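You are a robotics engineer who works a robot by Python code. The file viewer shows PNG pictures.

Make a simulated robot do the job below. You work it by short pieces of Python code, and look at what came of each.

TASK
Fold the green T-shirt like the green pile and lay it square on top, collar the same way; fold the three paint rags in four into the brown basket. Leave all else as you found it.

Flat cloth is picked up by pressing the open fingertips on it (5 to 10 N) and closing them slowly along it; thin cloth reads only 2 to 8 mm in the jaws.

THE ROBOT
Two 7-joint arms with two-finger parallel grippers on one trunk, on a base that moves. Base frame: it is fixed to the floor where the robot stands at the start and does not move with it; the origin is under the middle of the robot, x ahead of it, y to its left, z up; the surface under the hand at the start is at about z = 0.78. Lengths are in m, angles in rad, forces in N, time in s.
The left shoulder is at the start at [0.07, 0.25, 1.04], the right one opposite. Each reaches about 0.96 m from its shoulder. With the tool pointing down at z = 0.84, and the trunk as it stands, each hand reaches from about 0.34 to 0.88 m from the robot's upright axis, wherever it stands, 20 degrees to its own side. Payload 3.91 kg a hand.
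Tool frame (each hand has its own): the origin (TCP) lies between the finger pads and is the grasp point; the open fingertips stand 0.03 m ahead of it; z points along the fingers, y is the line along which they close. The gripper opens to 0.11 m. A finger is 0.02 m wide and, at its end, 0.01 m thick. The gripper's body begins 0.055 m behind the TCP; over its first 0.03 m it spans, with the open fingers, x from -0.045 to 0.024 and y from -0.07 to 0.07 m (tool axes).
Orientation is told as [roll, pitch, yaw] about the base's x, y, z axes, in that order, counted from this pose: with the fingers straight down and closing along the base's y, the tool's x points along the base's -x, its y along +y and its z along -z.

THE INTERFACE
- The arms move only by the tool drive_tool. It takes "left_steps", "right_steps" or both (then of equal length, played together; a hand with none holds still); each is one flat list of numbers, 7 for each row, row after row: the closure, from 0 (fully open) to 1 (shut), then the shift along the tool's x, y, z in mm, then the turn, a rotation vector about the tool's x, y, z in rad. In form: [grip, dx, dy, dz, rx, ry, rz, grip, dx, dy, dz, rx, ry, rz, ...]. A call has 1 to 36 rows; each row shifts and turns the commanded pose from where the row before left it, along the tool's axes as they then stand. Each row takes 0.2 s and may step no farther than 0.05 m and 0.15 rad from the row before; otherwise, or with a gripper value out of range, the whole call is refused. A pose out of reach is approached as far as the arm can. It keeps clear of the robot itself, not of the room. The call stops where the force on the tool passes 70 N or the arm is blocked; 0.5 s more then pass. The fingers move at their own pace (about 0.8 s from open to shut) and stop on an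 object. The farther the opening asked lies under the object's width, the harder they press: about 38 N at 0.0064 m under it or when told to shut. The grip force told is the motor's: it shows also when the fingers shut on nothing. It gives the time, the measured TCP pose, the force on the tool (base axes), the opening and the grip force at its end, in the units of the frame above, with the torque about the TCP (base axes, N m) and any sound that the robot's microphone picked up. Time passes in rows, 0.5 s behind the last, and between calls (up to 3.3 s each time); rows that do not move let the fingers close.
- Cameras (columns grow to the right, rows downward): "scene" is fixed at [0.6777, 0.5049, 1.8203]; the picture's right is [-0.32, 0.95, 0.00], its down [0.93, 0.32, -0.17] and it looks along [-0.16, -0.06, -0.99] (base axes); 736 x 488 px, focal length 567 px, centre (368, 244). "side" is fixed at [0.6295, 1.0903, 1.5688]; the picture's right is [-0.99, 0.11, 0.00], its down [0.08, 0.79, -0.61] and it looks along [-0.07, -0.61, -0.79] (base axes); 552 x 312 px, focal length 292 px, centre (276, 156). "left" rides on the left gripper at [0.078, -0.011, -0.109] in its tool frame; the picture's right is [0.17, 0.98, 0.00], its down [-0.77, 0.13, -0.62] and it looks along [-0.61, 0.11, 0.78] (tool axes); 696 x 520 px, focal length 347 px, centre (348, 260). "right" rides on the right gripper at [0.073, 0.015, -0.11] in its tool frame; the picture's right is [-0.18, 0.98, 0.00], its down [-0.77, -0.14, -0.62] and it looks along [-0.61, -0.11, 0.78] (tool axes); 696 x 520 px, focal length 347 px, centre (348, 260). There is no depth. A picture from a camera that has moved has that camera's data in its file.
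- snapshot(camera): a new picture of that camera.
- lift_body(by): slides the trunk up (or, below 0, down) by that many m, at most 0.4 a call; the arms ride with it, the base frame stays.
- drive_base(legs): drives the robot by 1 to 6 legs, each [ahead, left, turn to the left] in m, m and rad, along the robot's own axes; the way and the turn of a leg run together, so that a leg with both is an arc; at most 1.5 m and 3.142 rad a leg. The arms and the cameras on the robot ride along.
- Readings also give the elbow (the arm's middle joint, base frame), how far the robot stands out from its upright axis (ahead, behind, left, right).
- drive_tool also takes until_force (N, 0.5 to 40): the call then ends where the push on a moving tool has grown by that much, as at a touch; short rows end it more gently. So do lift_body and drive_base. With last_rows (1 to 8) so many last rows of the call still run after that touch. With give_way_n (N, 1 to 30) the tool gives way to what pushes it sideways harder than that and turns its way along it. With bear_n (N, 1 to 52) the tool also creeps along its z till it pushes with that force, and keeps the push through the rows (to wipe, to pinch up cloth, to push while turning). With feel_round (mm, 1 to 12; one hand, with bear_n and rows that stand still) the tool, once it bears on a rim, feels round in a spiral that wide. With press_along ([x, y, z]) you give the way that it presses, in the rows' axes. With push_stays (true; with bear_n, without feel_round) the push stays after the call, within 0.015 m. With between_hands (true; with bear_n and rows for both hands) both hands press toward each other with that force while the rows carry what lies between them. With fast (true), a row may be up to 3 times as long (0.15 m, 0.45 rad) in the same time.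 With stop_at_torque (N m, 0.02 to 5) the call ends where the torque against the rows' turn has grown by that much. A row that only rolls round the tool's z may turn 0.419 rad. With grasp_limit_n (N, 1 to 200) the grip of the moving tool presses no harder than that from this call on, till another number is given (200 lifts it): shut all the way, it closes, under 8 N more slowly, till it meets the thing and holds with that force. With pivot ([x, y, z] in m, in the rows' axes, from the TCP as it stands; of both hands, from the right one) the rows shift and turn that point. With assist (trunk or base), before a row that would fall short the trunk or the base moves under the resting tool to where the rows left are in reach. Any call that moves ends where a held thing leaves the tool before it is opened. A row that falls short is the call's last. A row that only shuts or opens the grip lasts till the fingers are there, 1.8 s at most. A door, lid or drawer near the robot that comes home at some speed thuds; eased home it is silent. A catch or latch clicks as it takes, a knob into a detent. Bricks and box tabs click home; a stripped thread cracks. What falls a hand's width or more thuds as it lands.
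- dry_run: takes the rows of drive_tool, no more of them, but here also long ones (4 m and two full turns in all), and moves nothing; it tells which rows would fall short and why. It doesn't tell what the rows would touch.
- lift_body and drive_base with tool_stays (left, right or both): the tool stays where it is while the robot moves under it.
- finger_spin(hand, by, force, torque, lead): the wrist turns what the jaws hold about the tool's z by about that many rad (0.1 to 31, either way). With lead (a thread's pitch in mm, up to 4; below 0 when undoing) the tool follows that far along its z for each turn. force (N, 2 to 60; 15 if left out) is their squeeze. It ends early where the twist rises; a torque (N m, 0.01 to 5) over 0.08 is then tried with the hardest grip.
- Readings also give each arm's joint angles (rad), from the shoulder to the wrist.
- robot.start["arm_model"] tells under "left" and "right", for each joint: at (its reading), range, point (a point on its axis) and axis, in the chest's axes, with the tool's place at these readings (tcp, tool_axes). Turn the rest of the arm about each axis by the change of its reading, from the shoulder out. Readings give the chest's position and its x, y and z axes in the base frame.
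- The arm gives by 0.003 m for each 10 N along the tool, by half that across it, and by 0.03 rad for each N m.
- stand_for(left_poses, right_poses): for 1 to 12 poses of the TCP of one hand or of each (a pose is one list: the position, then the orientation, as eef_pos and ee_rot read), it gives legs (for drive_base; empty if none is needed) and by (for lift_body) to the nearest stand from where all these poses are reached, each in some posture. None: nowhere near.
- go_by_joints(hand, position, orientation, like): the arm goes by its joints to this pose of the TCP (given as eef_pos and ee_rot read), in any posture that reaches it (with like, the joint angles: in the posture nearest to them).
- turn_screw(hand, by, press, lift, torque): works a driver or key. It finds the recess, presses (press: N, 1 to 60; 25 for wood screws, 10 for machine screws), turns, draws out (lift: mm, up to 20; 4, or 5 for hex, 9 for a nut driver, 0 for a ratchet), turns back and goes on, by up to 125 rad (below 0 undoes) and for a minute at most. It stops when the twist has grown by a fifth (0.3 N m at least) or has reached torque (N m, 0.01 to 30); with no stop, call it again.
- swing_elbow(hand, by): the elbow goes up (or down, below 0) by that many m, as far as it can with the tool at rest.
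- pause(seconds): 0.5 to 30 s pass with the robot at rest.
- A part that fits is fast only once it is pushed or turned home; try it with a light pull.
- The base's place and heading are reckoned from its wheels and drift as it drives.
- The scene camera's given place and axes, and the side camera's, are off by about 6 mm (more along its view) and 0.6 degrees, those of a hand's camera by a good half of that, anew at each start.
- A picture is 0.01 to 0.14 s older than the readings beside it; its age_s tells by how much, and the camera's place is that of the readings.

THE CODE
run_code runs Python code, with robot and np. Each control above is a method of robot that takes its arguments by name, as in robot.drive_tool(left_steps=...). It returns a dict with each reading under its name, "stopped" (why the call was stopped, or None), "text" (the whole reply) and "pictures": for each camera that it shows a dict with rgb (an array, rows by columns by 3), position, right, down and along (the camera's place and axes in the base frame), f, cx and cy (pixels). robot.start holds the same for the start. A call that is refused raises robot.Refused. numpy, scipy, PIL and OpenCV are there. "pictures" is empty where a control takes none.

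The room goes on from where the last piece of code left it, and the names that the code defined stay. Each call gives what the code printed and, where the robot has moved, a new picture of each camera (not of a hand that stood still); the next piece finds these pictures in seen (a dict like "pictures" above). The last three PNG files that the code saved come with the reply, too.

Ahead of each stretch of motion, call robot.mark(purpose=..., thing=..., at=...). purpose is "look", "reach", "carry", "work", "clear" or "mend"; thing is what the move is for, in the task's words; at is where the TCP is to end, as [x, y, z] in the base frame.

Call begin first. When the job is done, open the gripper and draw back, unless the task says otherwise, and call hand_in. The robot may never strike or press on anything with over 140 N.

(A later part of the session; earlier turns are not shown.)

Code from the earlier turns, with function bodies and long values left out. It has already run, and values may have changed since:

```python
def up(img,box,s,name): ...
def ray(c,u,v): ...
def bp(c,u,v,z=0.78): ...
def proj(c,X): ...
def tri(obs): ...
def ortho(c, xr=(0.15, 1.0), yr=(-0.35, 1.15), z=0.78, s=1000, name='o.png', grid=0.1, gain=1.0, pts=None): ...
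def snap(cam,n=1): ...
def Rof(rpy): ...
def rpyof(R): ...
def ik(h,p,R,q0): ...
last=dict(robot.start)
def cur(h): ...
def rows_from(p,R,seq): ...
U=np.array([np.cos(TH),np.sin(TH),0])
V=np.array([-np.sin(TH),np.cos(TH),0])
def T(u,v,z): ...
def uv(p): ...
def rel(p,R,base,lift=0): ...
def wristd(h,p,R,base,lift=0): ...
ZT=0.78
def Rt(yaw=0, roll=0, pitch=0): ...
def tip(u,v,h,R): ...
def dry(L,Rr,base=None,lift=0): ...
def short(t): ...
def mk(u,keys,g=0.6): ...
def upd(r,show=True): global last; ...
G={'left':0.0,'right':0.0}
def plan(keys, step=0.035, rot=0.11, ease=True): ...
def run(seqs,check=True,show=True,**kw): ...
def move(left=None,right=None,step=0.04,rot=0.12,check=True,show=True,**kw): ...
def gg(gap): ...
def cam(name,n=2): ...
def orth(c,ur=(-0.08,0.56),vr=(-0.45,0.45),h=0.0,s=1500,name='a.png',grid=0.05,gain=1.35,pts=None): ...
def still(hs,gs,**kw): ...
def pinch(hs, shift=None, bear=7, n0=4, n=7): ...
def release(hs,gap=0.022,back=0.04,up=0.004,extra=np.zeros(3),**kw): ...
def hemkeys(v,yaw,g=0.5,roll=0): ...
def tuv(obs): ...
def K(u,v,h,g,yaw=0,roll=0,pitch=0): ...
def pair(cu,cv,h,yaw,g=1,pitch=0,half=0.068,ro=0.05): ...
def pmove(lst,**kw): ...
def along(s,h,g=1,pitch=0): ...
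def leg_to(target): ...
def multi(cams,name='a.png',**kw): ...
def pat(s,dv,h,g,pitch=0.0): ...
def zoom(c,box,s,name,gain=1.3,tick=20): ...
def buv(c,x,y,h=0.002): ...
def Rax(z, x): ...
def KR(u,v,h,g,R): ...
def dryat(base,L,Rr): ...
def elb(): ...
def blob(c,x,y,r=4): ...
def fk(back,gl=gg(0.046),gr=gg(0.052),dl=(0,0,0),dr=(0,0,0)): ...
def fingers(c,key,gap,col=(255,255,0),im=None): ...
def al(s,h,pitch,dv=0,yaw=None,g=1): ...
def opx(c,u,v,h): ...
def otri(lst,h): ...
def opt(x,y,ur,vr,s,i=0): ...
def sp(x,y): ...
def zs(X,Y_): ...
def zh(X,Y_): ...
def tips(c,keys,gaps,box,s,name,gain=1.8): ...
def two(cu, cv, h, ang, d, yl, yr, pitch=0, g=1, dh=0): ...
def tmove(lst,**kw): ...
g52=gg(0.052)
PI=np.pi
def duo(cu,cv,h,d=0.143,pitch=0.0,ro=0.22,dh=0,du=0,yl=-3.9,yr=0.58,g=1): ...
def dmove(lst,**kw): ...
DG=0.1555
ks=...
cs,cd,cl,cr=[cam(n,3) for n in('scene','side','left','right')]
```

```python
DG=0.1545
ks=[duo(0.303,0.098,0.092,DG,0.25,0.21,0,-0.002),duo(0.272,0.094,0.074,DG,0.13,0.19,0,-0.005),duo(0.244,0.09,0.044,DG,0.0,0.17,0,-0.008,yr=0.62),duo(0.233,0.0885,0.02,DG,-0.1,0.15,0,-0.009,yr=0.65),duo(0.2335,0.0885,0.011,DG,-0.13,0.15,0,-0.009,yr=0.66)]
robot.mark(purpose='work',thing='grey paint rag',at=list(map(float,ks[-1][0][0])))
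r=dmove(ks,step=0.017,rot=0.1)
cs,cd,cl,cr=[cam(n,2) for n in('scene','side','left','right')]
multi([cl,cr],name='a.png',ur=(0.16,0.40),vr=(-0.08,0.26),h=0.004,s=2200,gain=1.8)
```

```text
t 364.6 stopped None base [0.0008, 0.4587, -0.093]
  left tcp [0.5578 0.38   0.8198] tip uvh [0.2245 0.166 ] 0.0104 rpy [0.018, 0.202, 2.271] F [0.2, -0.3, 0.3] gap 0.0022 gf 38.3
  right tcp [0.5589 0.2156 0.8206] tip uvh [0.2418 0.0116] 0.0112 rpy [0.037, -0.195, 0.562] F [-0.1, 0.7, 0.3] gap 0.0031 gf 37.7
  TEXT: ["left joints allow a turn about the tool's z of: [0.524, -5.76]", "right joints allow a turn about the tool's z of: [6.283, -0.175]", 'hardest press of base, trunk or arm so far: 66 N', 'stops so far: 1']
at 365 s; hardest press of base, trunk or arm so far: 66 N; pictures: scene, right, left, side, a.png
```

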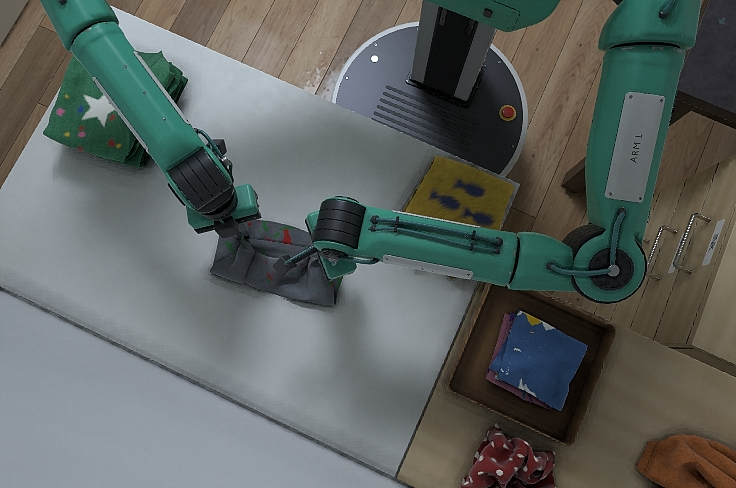

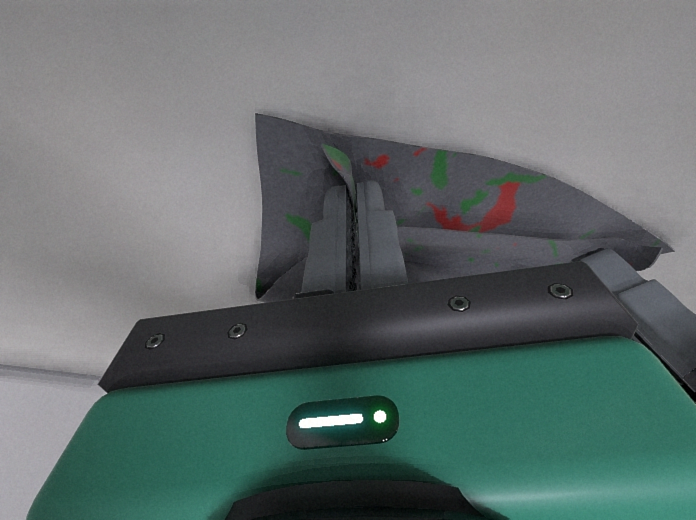

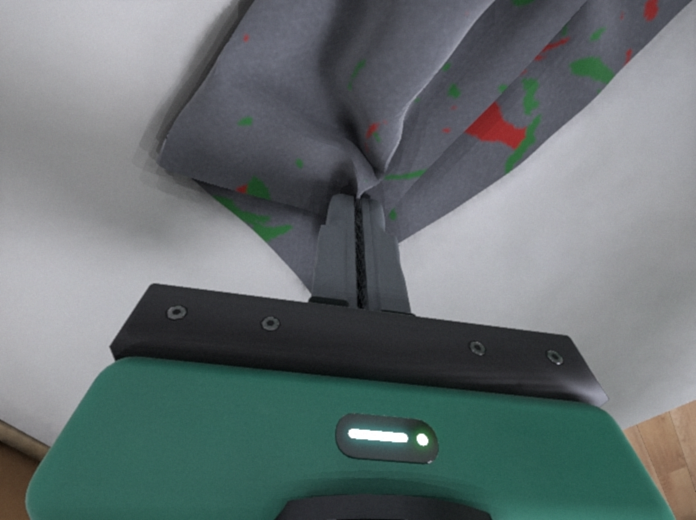

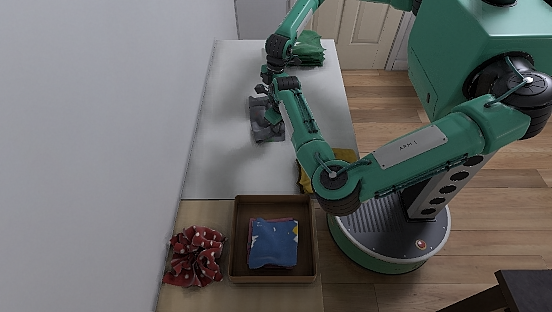

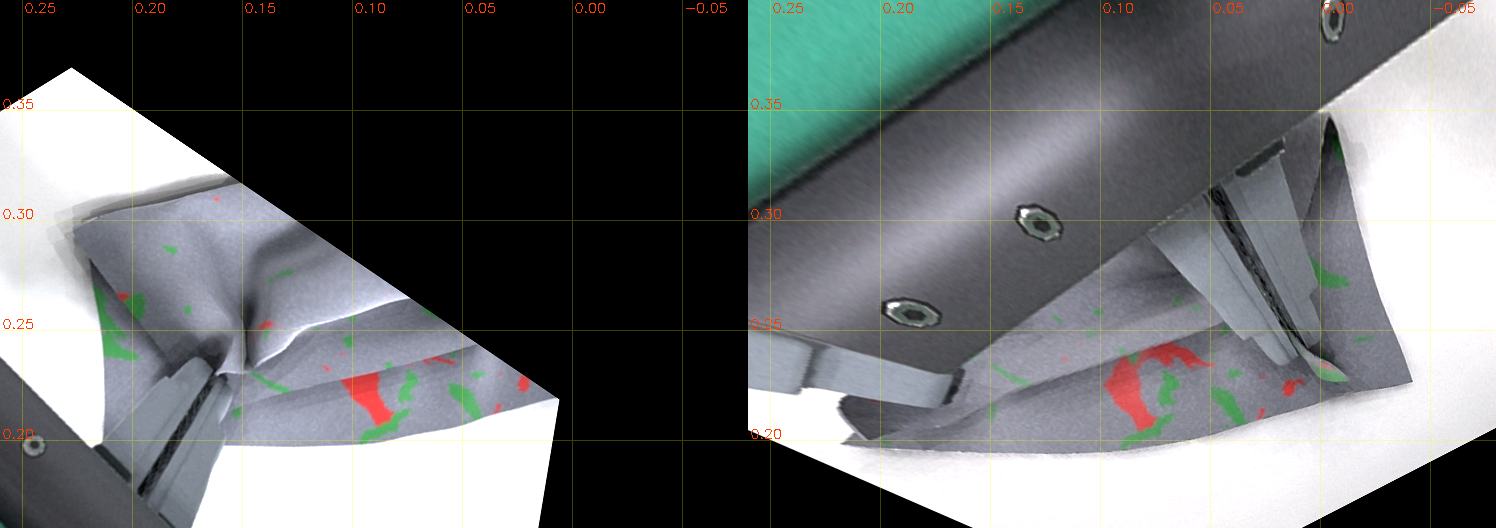

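```python
pl,Rl=cur('left'); pr,Rr=cur('right'); z=np.array([0,0,1.0])
sl=-U*0.004+V*0.023; sr=-U*0.003-V*0.028
robot.mark(purpose='work',thing='grey paint rag',at=list(map(float,pl+sl-z*0.005)))
pl2=pl-z*0.0035-U*0.003; pr2=pr-z*0.004-U*0.006
r=run({'left':[(pl2,Rl,1)],'right':[(pr2,Rr,1)]},show=False)
def rr(R,sh,gap,n=7):
    d=R.T@sh*1000/n; rows=[1,0,0,0,0,0,0]*3
    for i in range(1,n+1):
        w=0 if i==1 else n/(n-1)
        rows+=[float(gg(gap*i/n)),*map(float,d*w),0,0,0]
    return rows+[float(gg(gap)),0,0,0,0,0,0]
r=robot.drive_tool(left_steps=rr(Rl,sl+U*0.003,0.048),right_steps=rr(Rr,sr+U*0.006,0.04),bear_n=3.5); G['left']=gg(0.048); G['right']=gg(0.04); upd(r)
cl,cr=cam('left',2),cam('right',2)
multi([cl,cr],name='a.png',ur=(0.16,0.40),vr=(-0.08,0.26),h=0.004,s=2200,gain=1.8)
```

```text
t 367.6 stopped None base [0.0008, 0.4588, -0.093]
  left tcp [0.5568 0.4014 0.8136] tip uvh [0.2213 0.1874] 0.0042 rpy [0.017, 0.197, 2.271] F [-0.3, -1.2, 4.4] gap 0.048 gf 0.0
  right tcp [0.5547 0.1888 0.815 ] tip uvh [ 0.2404 -0.0154] 0.0056 rpy [0.037, -0.201, 0.566] F [0.1, 3.5, 5.0] gap 0.0394 gf 0.1
  TEXT: ["left joints allow a turn about the tool's z of: [0.524, -5.934]", "right joints allow a turn about the tool's z of: [5.934, -0.175]", 'hardest press of base, trunk or arm so far: 66 N', 'stops so far: 1']
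at 368 s; hardest press of base, trunk or arm so far: 66 N; pictures: scene, right, left, side, a.png
```

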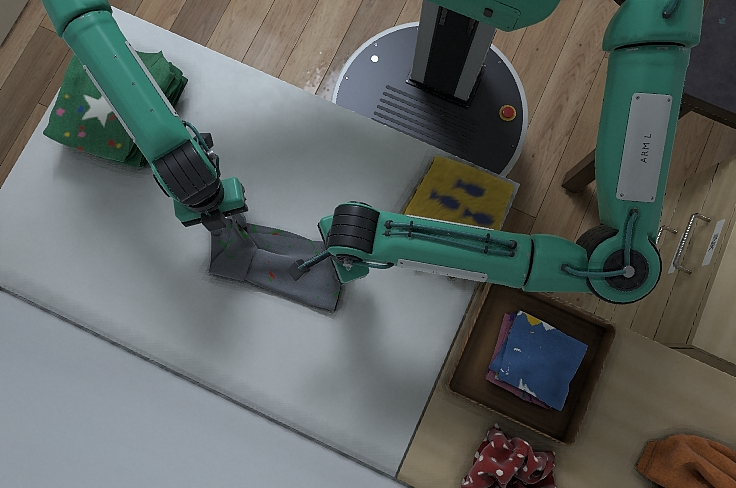

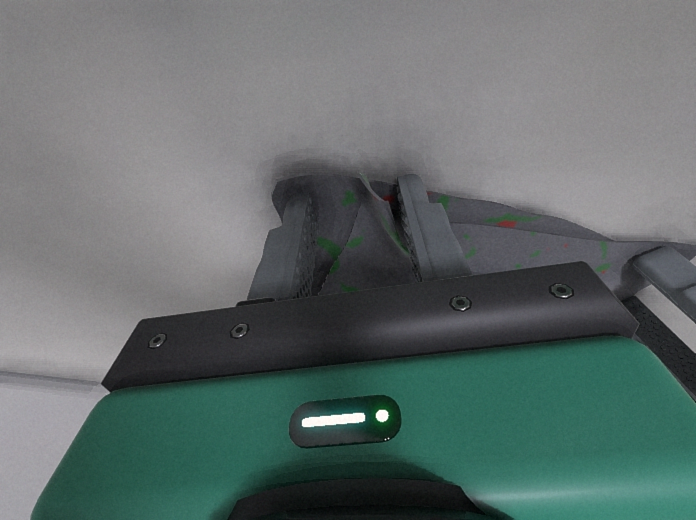

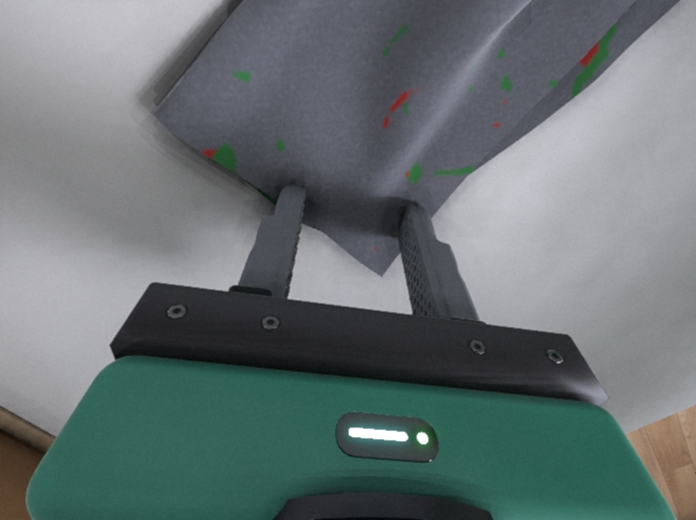

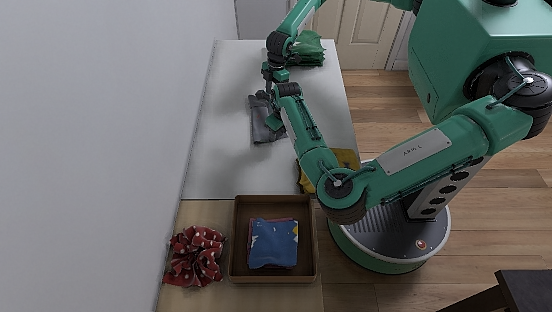

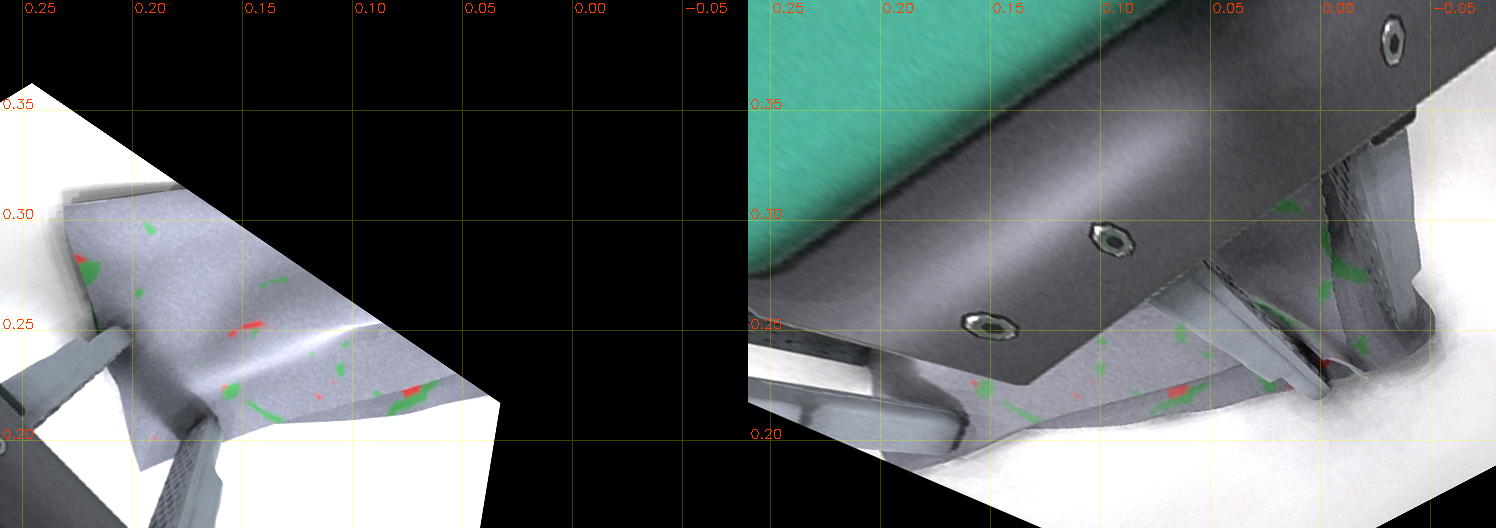

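```python
pl,Rl=cur('left'); pr,Rr=cur('right')
robot.mark(purpose='clear',thing='grey paint rag',at=list(map(float,pl+z*0.055)))
r=run({'left':[(pl+z*d,Rl,G['left']) for d in(0.008,0.03,0.055)],'right':[(pr+z*d,Rr,G['right']) for d in(0.008,0.03,0.055)]})
cs,cd,cl,cr=[cam(n,4) for n in('scene','side','left','right')]
multi([cs,cr],name='a.png',ur=(0.16,0.40),vr=(-0.08,0.26),h=0.004,s=2200,gain=1.9)
zoom(cr,(240,80,580,300),3.8,'b.png',2.0,10)
```

```text
t 368.7 stopped None base [0.0008, 0.4587, -0.093]
  left tcp [0.5568 0.402  0.8665] tip uvh [0.2211 0.188 ] 0.0571 rpy [0.019, 0.196, 2.273] F [0.0, 0.2, 0.1] gap 0.0484 gf 0.0
  right tcp [0.5549 0.1878 0.8677] tip uvh [ 0.2406 -0.0164] 0.0583 rpy [0.037, -0.197, 0.565] F [0.0, 0.2, -0.1] gap 0.0397 gf 0.2
  TEXT: ["left joints allow a turn about the tool's z of: [0.524, -5.934]", "right joints allow a turn about the tool's z of: [6.109, -0.175]", 'hardest press of base, trunk or arm so far: 66 N', 'stops so far: 1']
at 369 s; hardest press of base, trunk or arm so far: 66 N; pictures: scene, right, left, side, a.png, b.png
```

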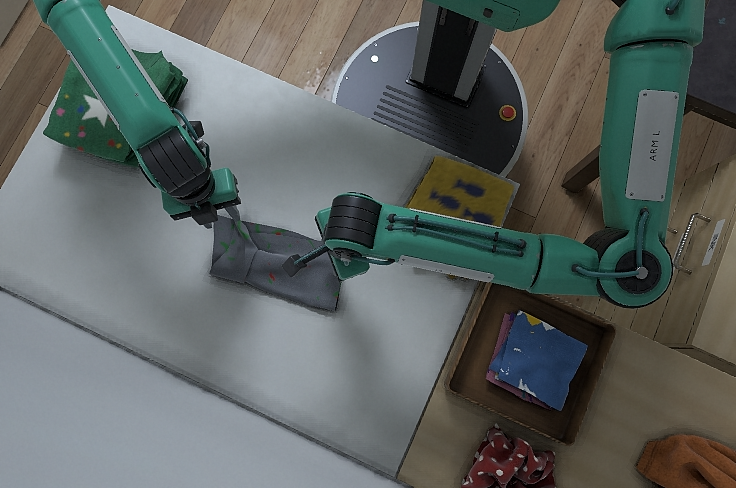

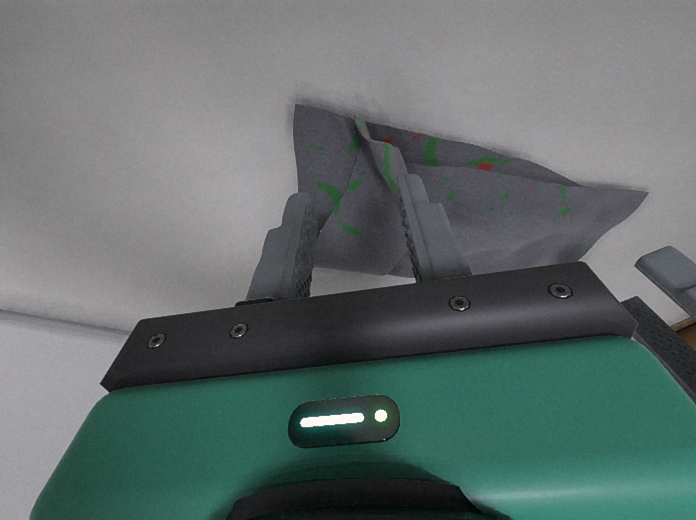

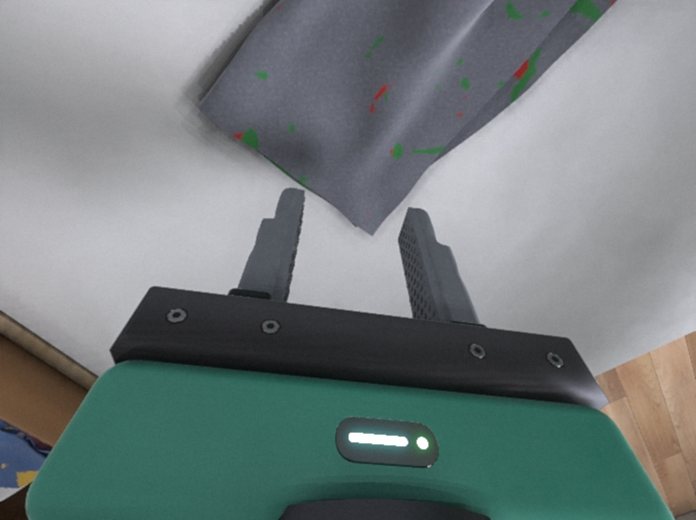

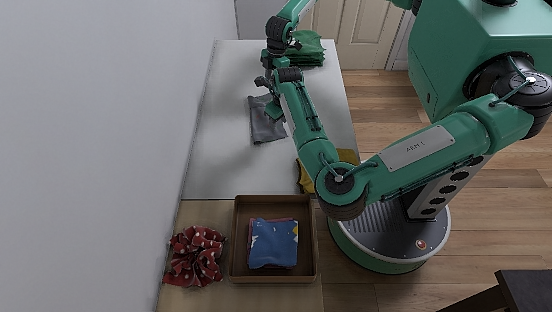

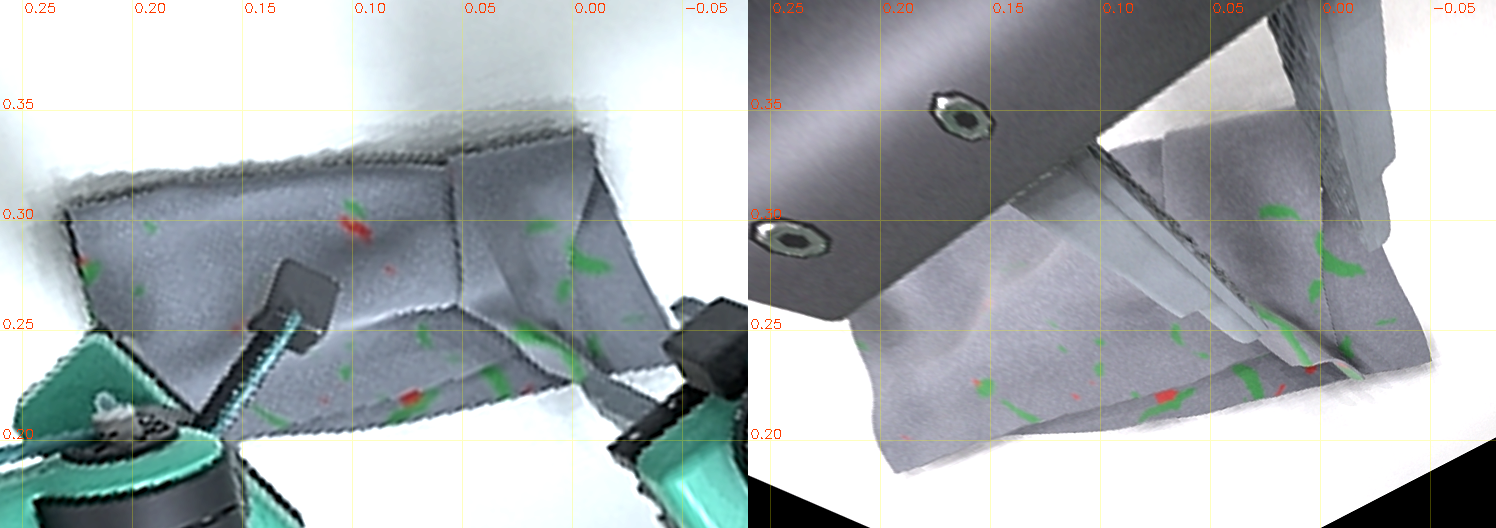

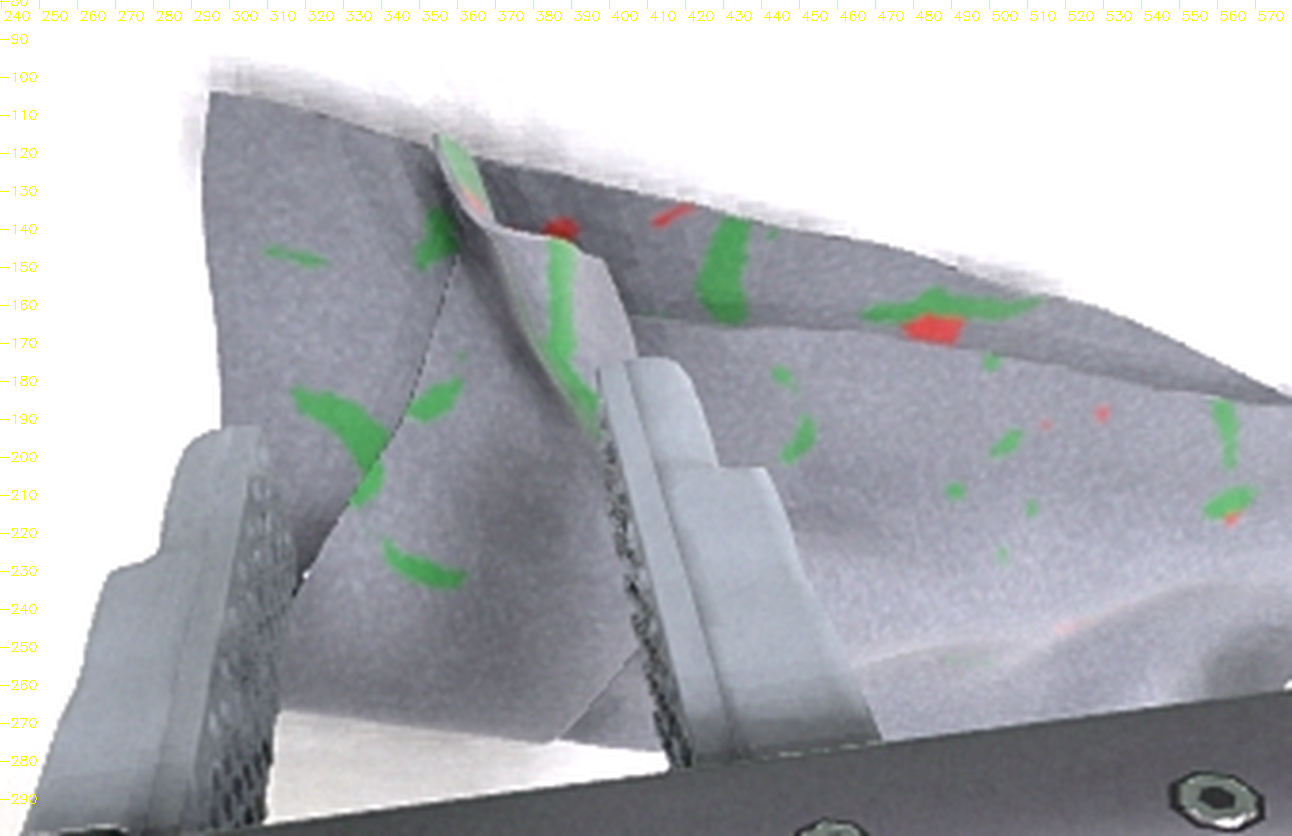

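```python
cs=cam('scene',10)
zoom(cs,(200,195,290,295),11,'a.png',2.2,10)
cl=cam('left',3)
zoom(cl,(330,0,696,260),3.3,'b.png',1.9)
for h in(0.005,0.012,0.02,0.03,0.04):
    for nm,px in(('tip',(354,115)),('stain end',(387,143)),('stain knee',(386,174))):
        q=buv(cr,*px,h); print(h,nm,q,np.round(proj(cs,T(q[0],q[1],ZT+h)),1),end=' | ')
    print()
```

```text
0.005 tip [ 0.2275 -0.0204] [230.7 216.6] | 0.005 stain end [0.2336 0.0048] [241.3 225. ] | 0.005 stain knee [0.2518 0.0159] [242.2 236.2] | 
0.012 tip [ 0.2247 -0.0226] [229.4 214. ] | 0.012 stain end [0.2306 0.0016] [239.7 222.1] | 0.012 stain knee [0.248  0.0123] [240.6 232.8] | 
0.02 tip [ 0.2215 -0.025 ] [228. 211.] | 0.02 stain end [ 0.2271 -0.002 ] [237.8 218.7] | 0.02 stain knee [0.2438 0.0082] [238.7 229. ] | 
0.03 tip [ 0.2175 -0.0281] [226.2 207.1] | 0.03 stain end [ 0.2228 -0.0065] [235.4 214.4] | 0.03 stain knee [0.2384 0.0031] [236.3 224.2] | 
0.04 tip [ 0.2135 -0.0313] [224.2 203.1] | 0.04 stain end [ 0.2185 -0.011 ] [233.  210.1] | 0.04 stain knee [ 0.2331 -0.0021] [233.7 219.3] |
at 369 s; hardest press of base, trunk or arm so far: 66 N; pictures: a.png, b.png
```

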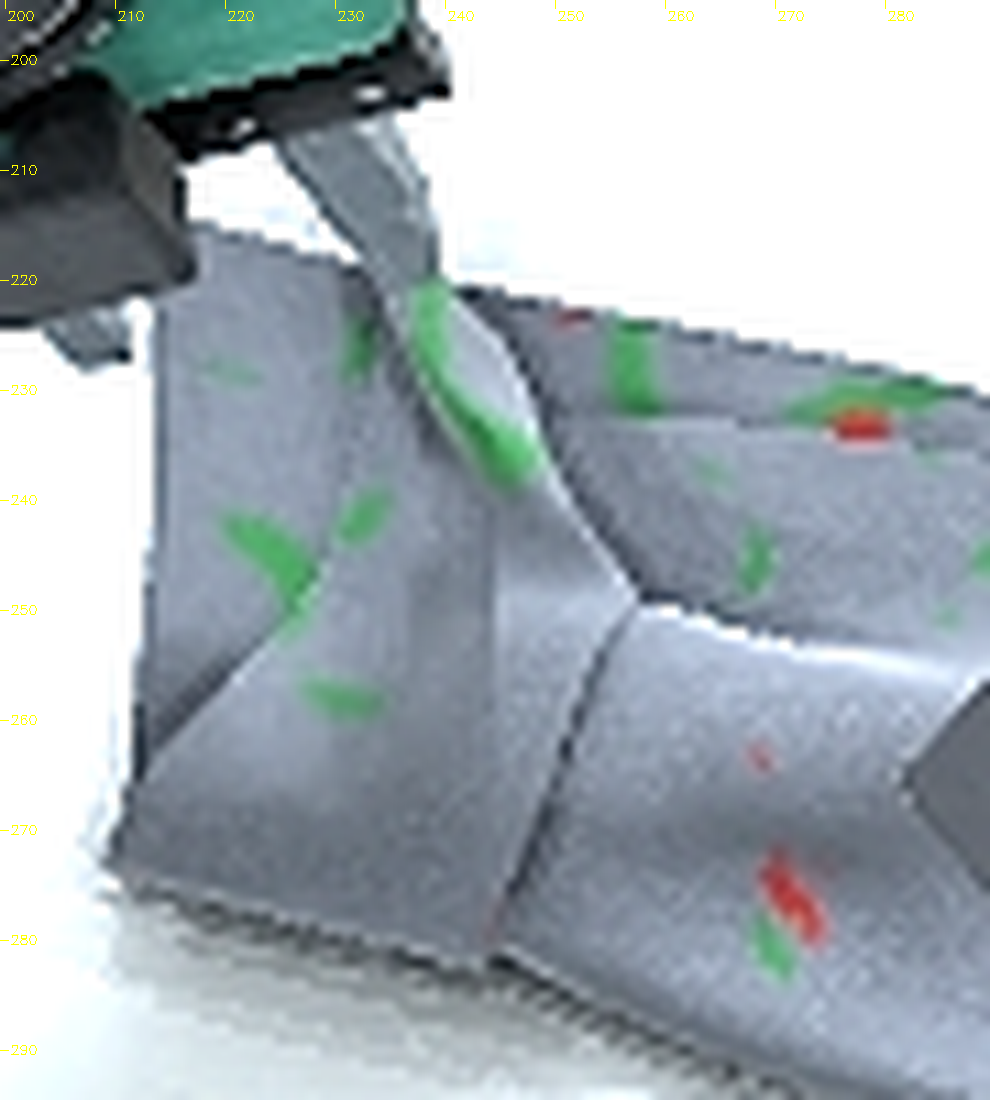

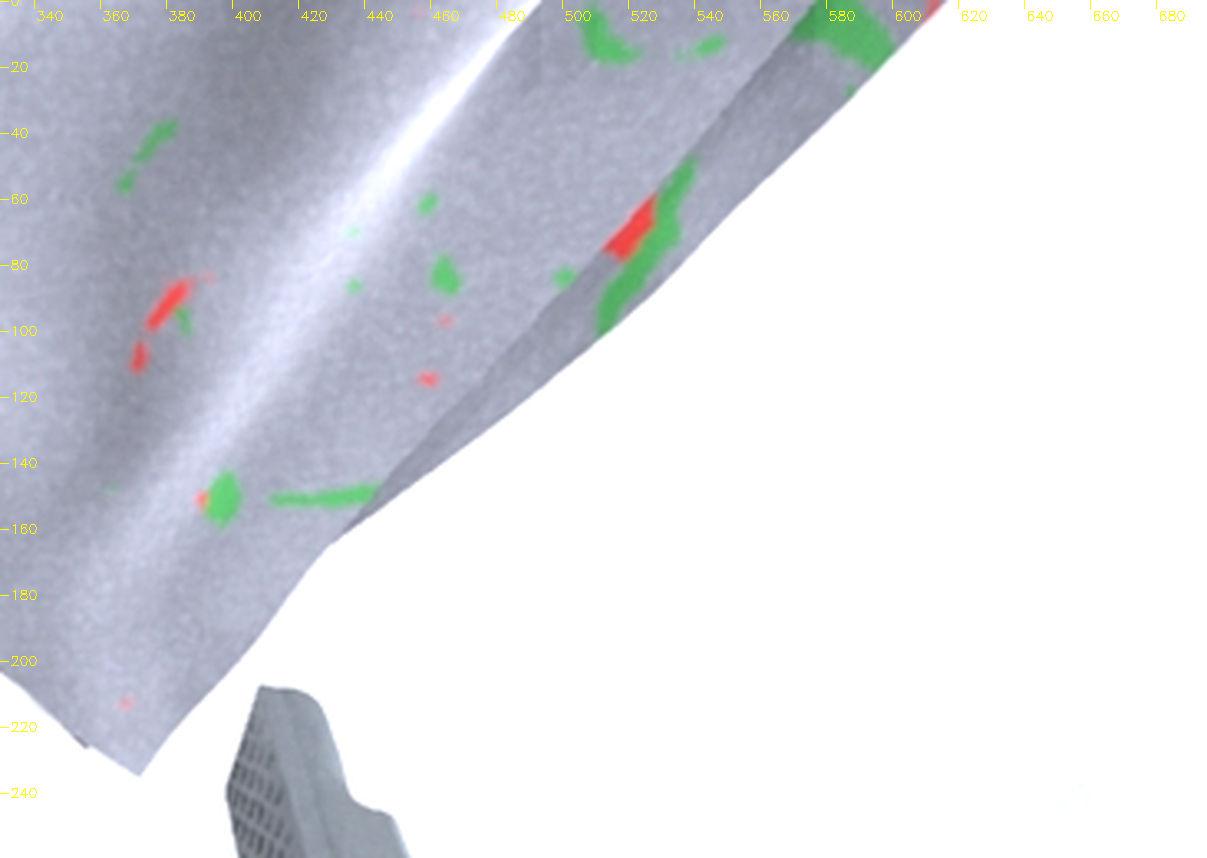

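```python
pl,Rl=cur('left')
kT=K(0.227,-0.0205,0.008,gg(0.028),0.72,0.12,-0.1)
robot.mark(purpose='mend',thing='grey paint rag',at=list(map(float,kT[0])))
Ls=[(pl-z*0.022,Rl,G['left']),(pl-z*0.0522,Rl,G['left'])]
Rs=[K(0.227,-0.021,0.036,gg(0.028),0.71,0.12,-0.1),kT]
r=move(left=Ls,right=Rs,step=0.014)
cr=cam('right',3); zoom(cr,(240,100,480,290),5,'b.png',2.0,10)
```

```text
t 370.2 stopped None base [0.0008, 0.4588, -0.093]
  left tcp [0.5569 0.4019 0.8142] tip uvh [0.2212 0.1879] 0.0048 rpy [0.019, 0.196, 2.271] F [0.0, 0.0, 0.4] gap 0.0484 gf 0.0
  right tcp [0.5418 0.1862 0.8178] tip uvh [ 0.2266 -0.0202] 0.0082 rpy [0.028, -0.152, 0.625] F [0.4, -0.2, 0.3] gap 0.0285 gf 0.1
  TEXT: ["left joints allow a turn about the tool's z of: [0.524, -5.934]", "right joints allow a turn about the tool's z of: [5.934, -0.175]", 'hardest press of base, trunk or arm so far: 66 N', 'stops so far: 1']
at 370 s; hardest press of base, trunk or arm so far: 66 N; pictures: scene, right, left, side, b.png
```

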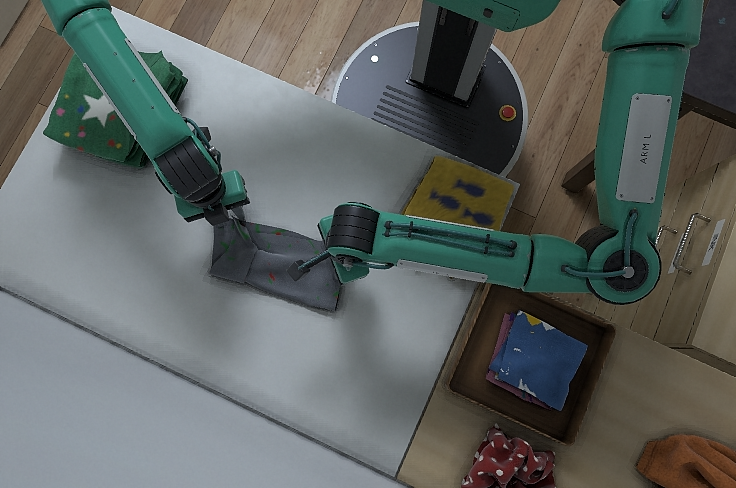

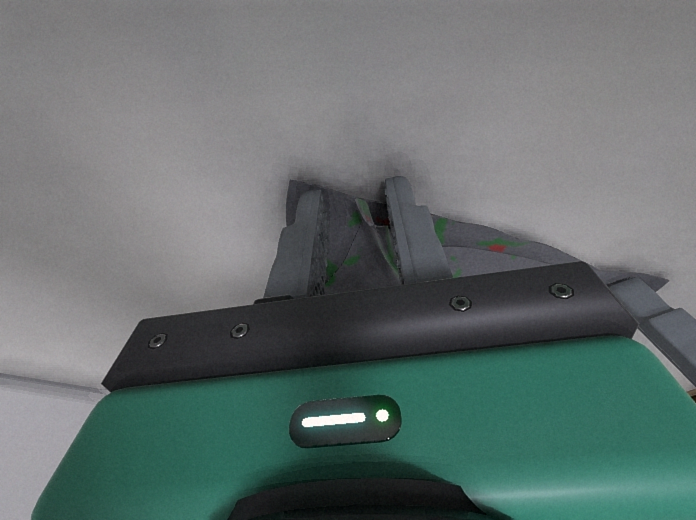

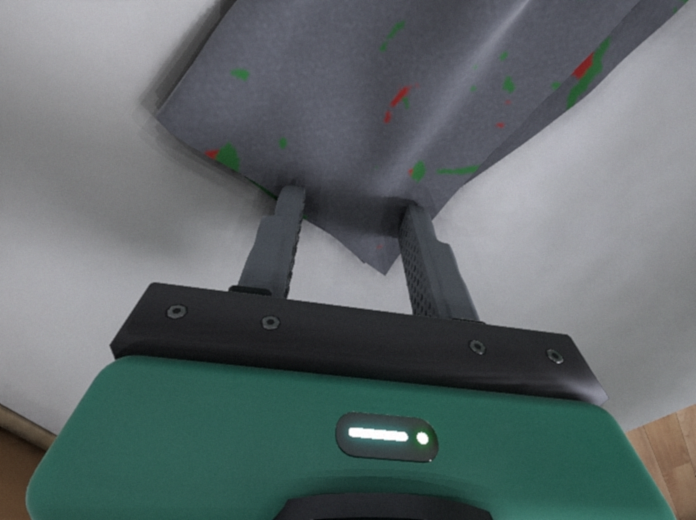

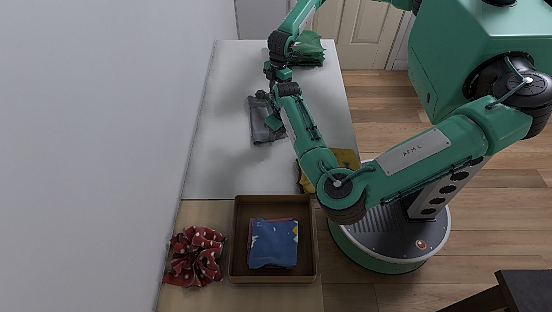

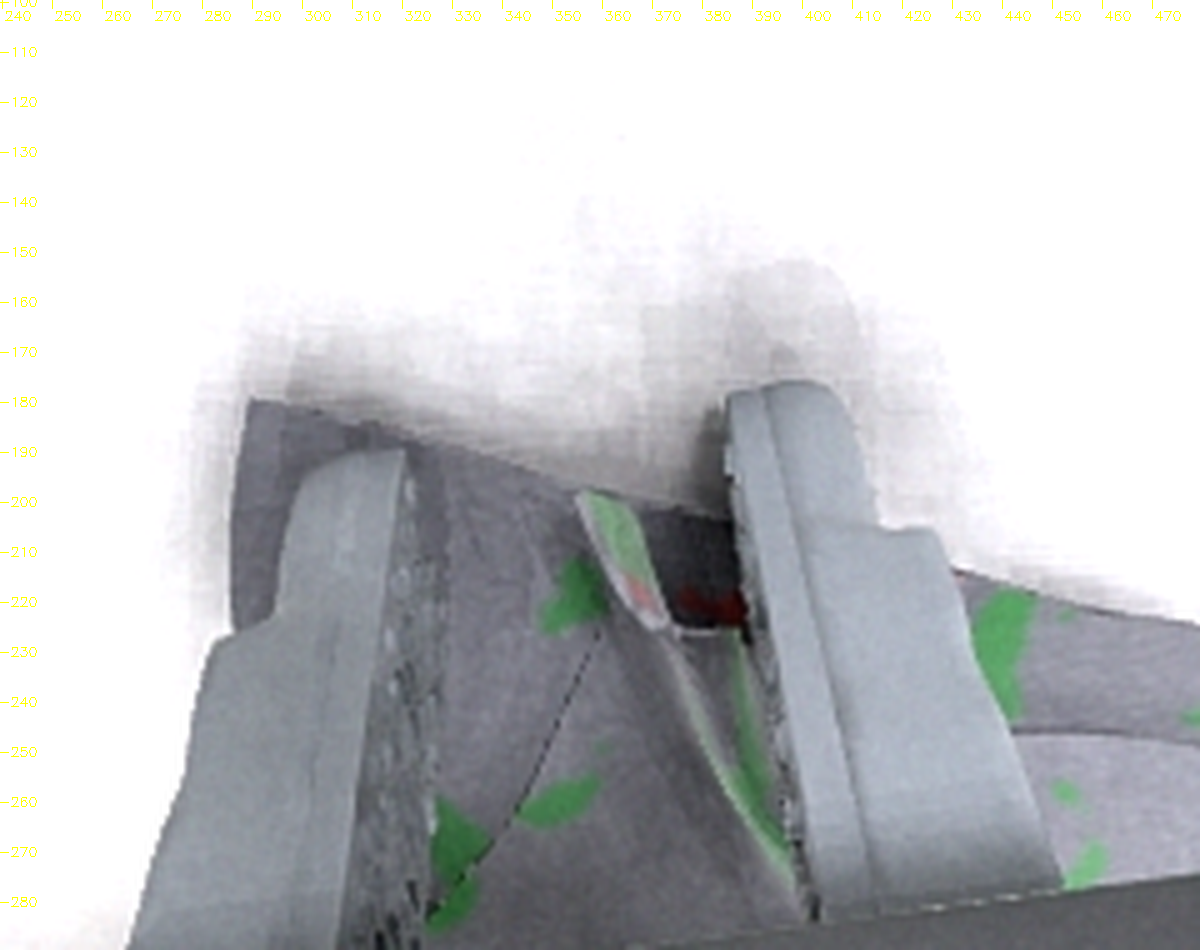

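```python
for h in(0.005,0.012,0.02,0.03): print(h,buv(cr,356,198,h),buv(cr,387,226,h),buv(cr,372,225,h))
print('H',buv(cr,289.5,179,0.003))
```

```text
0.005 [ 0.2287 -0.0196] [0.2358 0.0038] [ 0.239  -0.0034]
0.012 [ 0.2245 -0.0228] [ 0.2313 -0.0006] [ 0.2343 -0.0074]
0.02 [ 0.2198 -0.0264] [ 0.2261 -0.0056] [ 0.229 -0.012]
0.03 [ 0.2139 -0.0309] [ 0.2197 -0.0119] [ 0.2223 -0.0177]
H [ 0.2357 -0.0509]
at 370 s; hardest press of base, trunk or arm so far: 66 N; pictures: none, as the robot has not moved
```

```python
pl,Rl=cur('left'); pr,Rr=cur('right')
robot.mark(purpose='mend',thing='grey paint rag',at=list(map(float,pr+U*0.003-V*0.032)))
pl1=pl-z*0.0011; pr1=pr-z*0.0018
r=run({'left':[(pl1,Rl,G['left'])]*5,'right':[(pr1,Rr,g) for g in(gg(0.028),gg(0.018),gg(0.008),1,1)]})
if last['right_finger_gap']>0.0008:
    r=move(right=[(pr1+U*0.001-V*0.014+z*0.004,Rr,1),(pr1+U*0.003-V*0.033+z*0.002,Rr,1)],step=0.005,until_force=2.5)
cs,cr=cam('scene',4),cam('right',3)
orth(cs,name='a.png',ur=(0.16,0.40),vr=(-0.08,0.26),h=0.004,s=3000,gain=1.9)
zoom(cr,(240,100,580,300),3.6,'b.png',2.0,10)
```

```text
t 377.3 stopped None base [0.0008, 0.4587, -0.093]
  left tcp [0.557  0.4016 0.8134] tip uvh [0.2214 0.1876] 0.004 rpy [0.017, 0.195, 2.271] F [0.6, -0.3, 2.5] gap 0.0484 gf 0.1
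  right tcp [0.5417 0.1868 0.8154] tip uvh [ 0.2264 -0.0196] 0.0057 rpy [0.028, -0.149, 0.623] F [0.2, -0.1, 0.1] gap 0.0019 gf 16.1
  TEXT: ["left joints allow a turn about the tool's z of: [0.524, -5.934]", "right joints allow a turn about the tool's z of: [5.934, -0.175]", 'hardest press of base, trunk or arm so far: 66 N', 'stops so far: 1']
t 379.4 stopped None base [0.0008, 0.4588, -0.093]
  left tcp [0.5569 0.4014 0.8131] tip uvh [0.2213 0.1874] 0.0037 rpy [0.017, 0.195, 2.271] F [-0.2, -0.5, 1.8] gap 0.0484 gf 0.1
  right tcp [0.5417 0.1522 0.8193] tip uvh [ 0.23  -0.054] 0.0097 rpy [0.026, -0.157, 0.625] F [0.1, 1.2, 0.0] gap 0.0019 gf 16.4
  TEXT: ["right joints allow a turn about the tool's z of: [5.934, 0.0]", 'hardest press of base, trunk or arm so far: 66 N', 'stops so far: 1']
at 380 s; hardest press of base, trunk or arm so far: 66 N; pictures: scene, right, side, a.png, b.png
```

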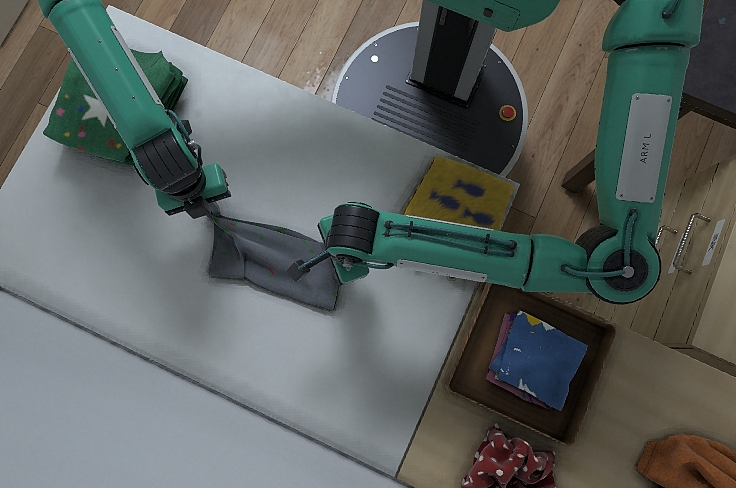

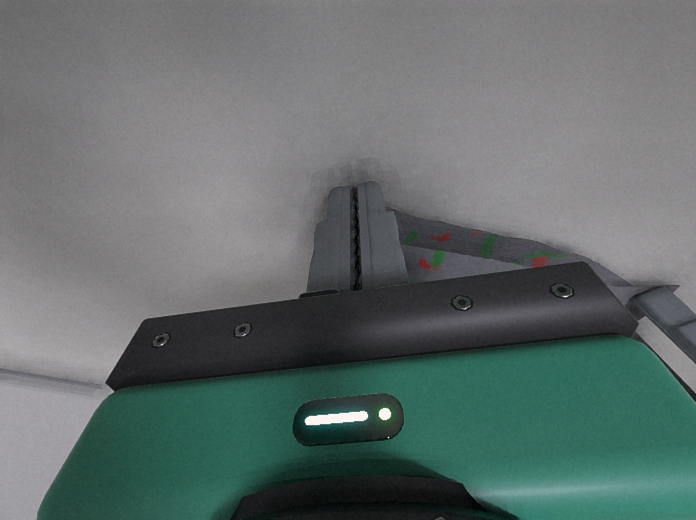

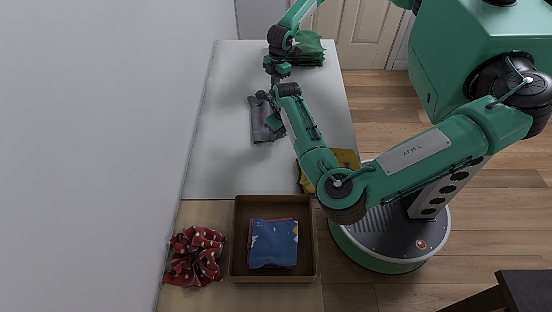

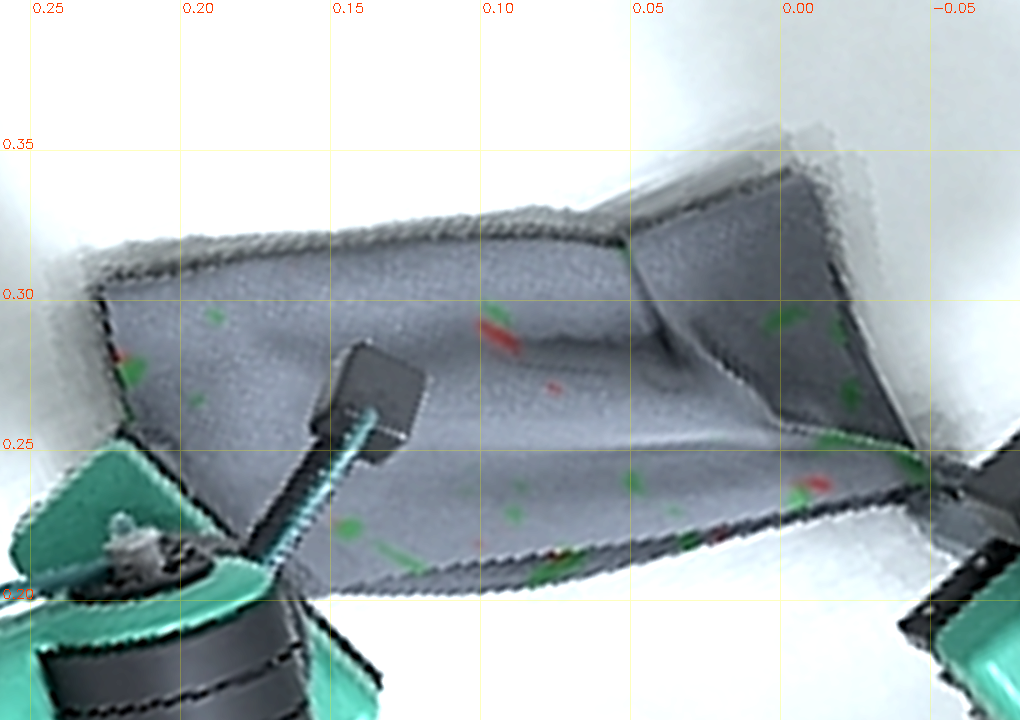

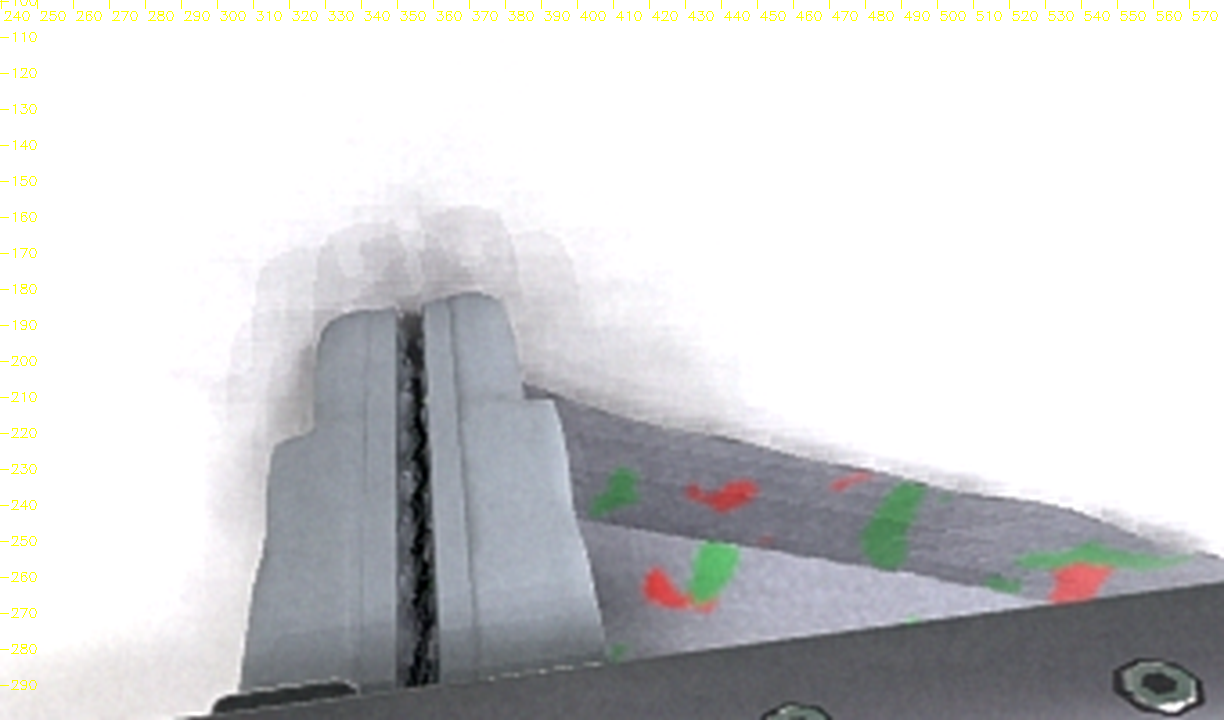

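```python
pl,Rl=cur('left'); pr,Rr=cur('right')
robot.mark(purpose='clear',thing='grey paint rag',at=list(map(float,K(0.2,-0.12,0.17,0,0.3)[0])))
gl=G['left']
r=run({'right':[(pr-z*0.002,Rr,gg(0.01)),(pr-z*0.002,Rr,gg(0.02)),(pr-z*0.001,Rr,gg(0.022))]},show=False)
yG=-PI+0.23
Ls=[(pl+z*0.003,Rl,gl),(pl+z*0.035-V*0.01,Rl,gl),K(0.247,0.125,0.06,g52,-3.25,-0.05,-0.04),K(0.262,0.094,0.036,g52,yG)]
Rs=[(pr+Rr[:,0]*0.012+z*0.012,Rr,gg(0.024)),K(0.21,-0.085,0.06,gg(0.04),0.62,0.12,-0.08),K(0.2,-0.115,0.14,gg(0.08),0.4,0.05,0),K(0.2,-0.12,0.17,0,0.3)]
robot.mark(purpose='reach',thing='grey paint rag',at=list(map(float,Ls[-1][0])))
r=move(left=Ls,right=Rs,step=0.025,rot=0.12)
cs,cl=cam('scene',3),cam('left',3)
multi([cs,cl],name='a.png',ur=(0.16,0.40),vr=(-0.08,0.26),h=0.004,s=2200,gain=1.9)
```

```text
t 384.3 stopped None base [0.0008, 0.4588, -0.093]
  left tcp [0.5918 0.3    0.846 ] tip uvh [0.2624 0.0944] 0.036 rpy [0.002, 0.004, -3.012] F [-0.4, 0.3, -0.2] gap 0.0512 gf 0.1
  right tcp [0.5081 0.0934 0.9801] tip uvh [ 0.1994 -0.1196] 0.1701 rpy [-0.003, 0.002, 0.202] F [0.0, 0.1, -0.1] gap 0.11 gf 0.1
  TEXT: ["left joints allow a turn about the tool's z of: [1.222, -5.061]", "right joints allow a turn about the tool's z of: [5.585, -0.349]", 'hardest press of base, trunk or arm so far: 66 N', 'stops so far: 1']
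at 384 s; hardest press of base, trunk or arm so far: 66 N; pictures: scene, right, left, side, a.png
```

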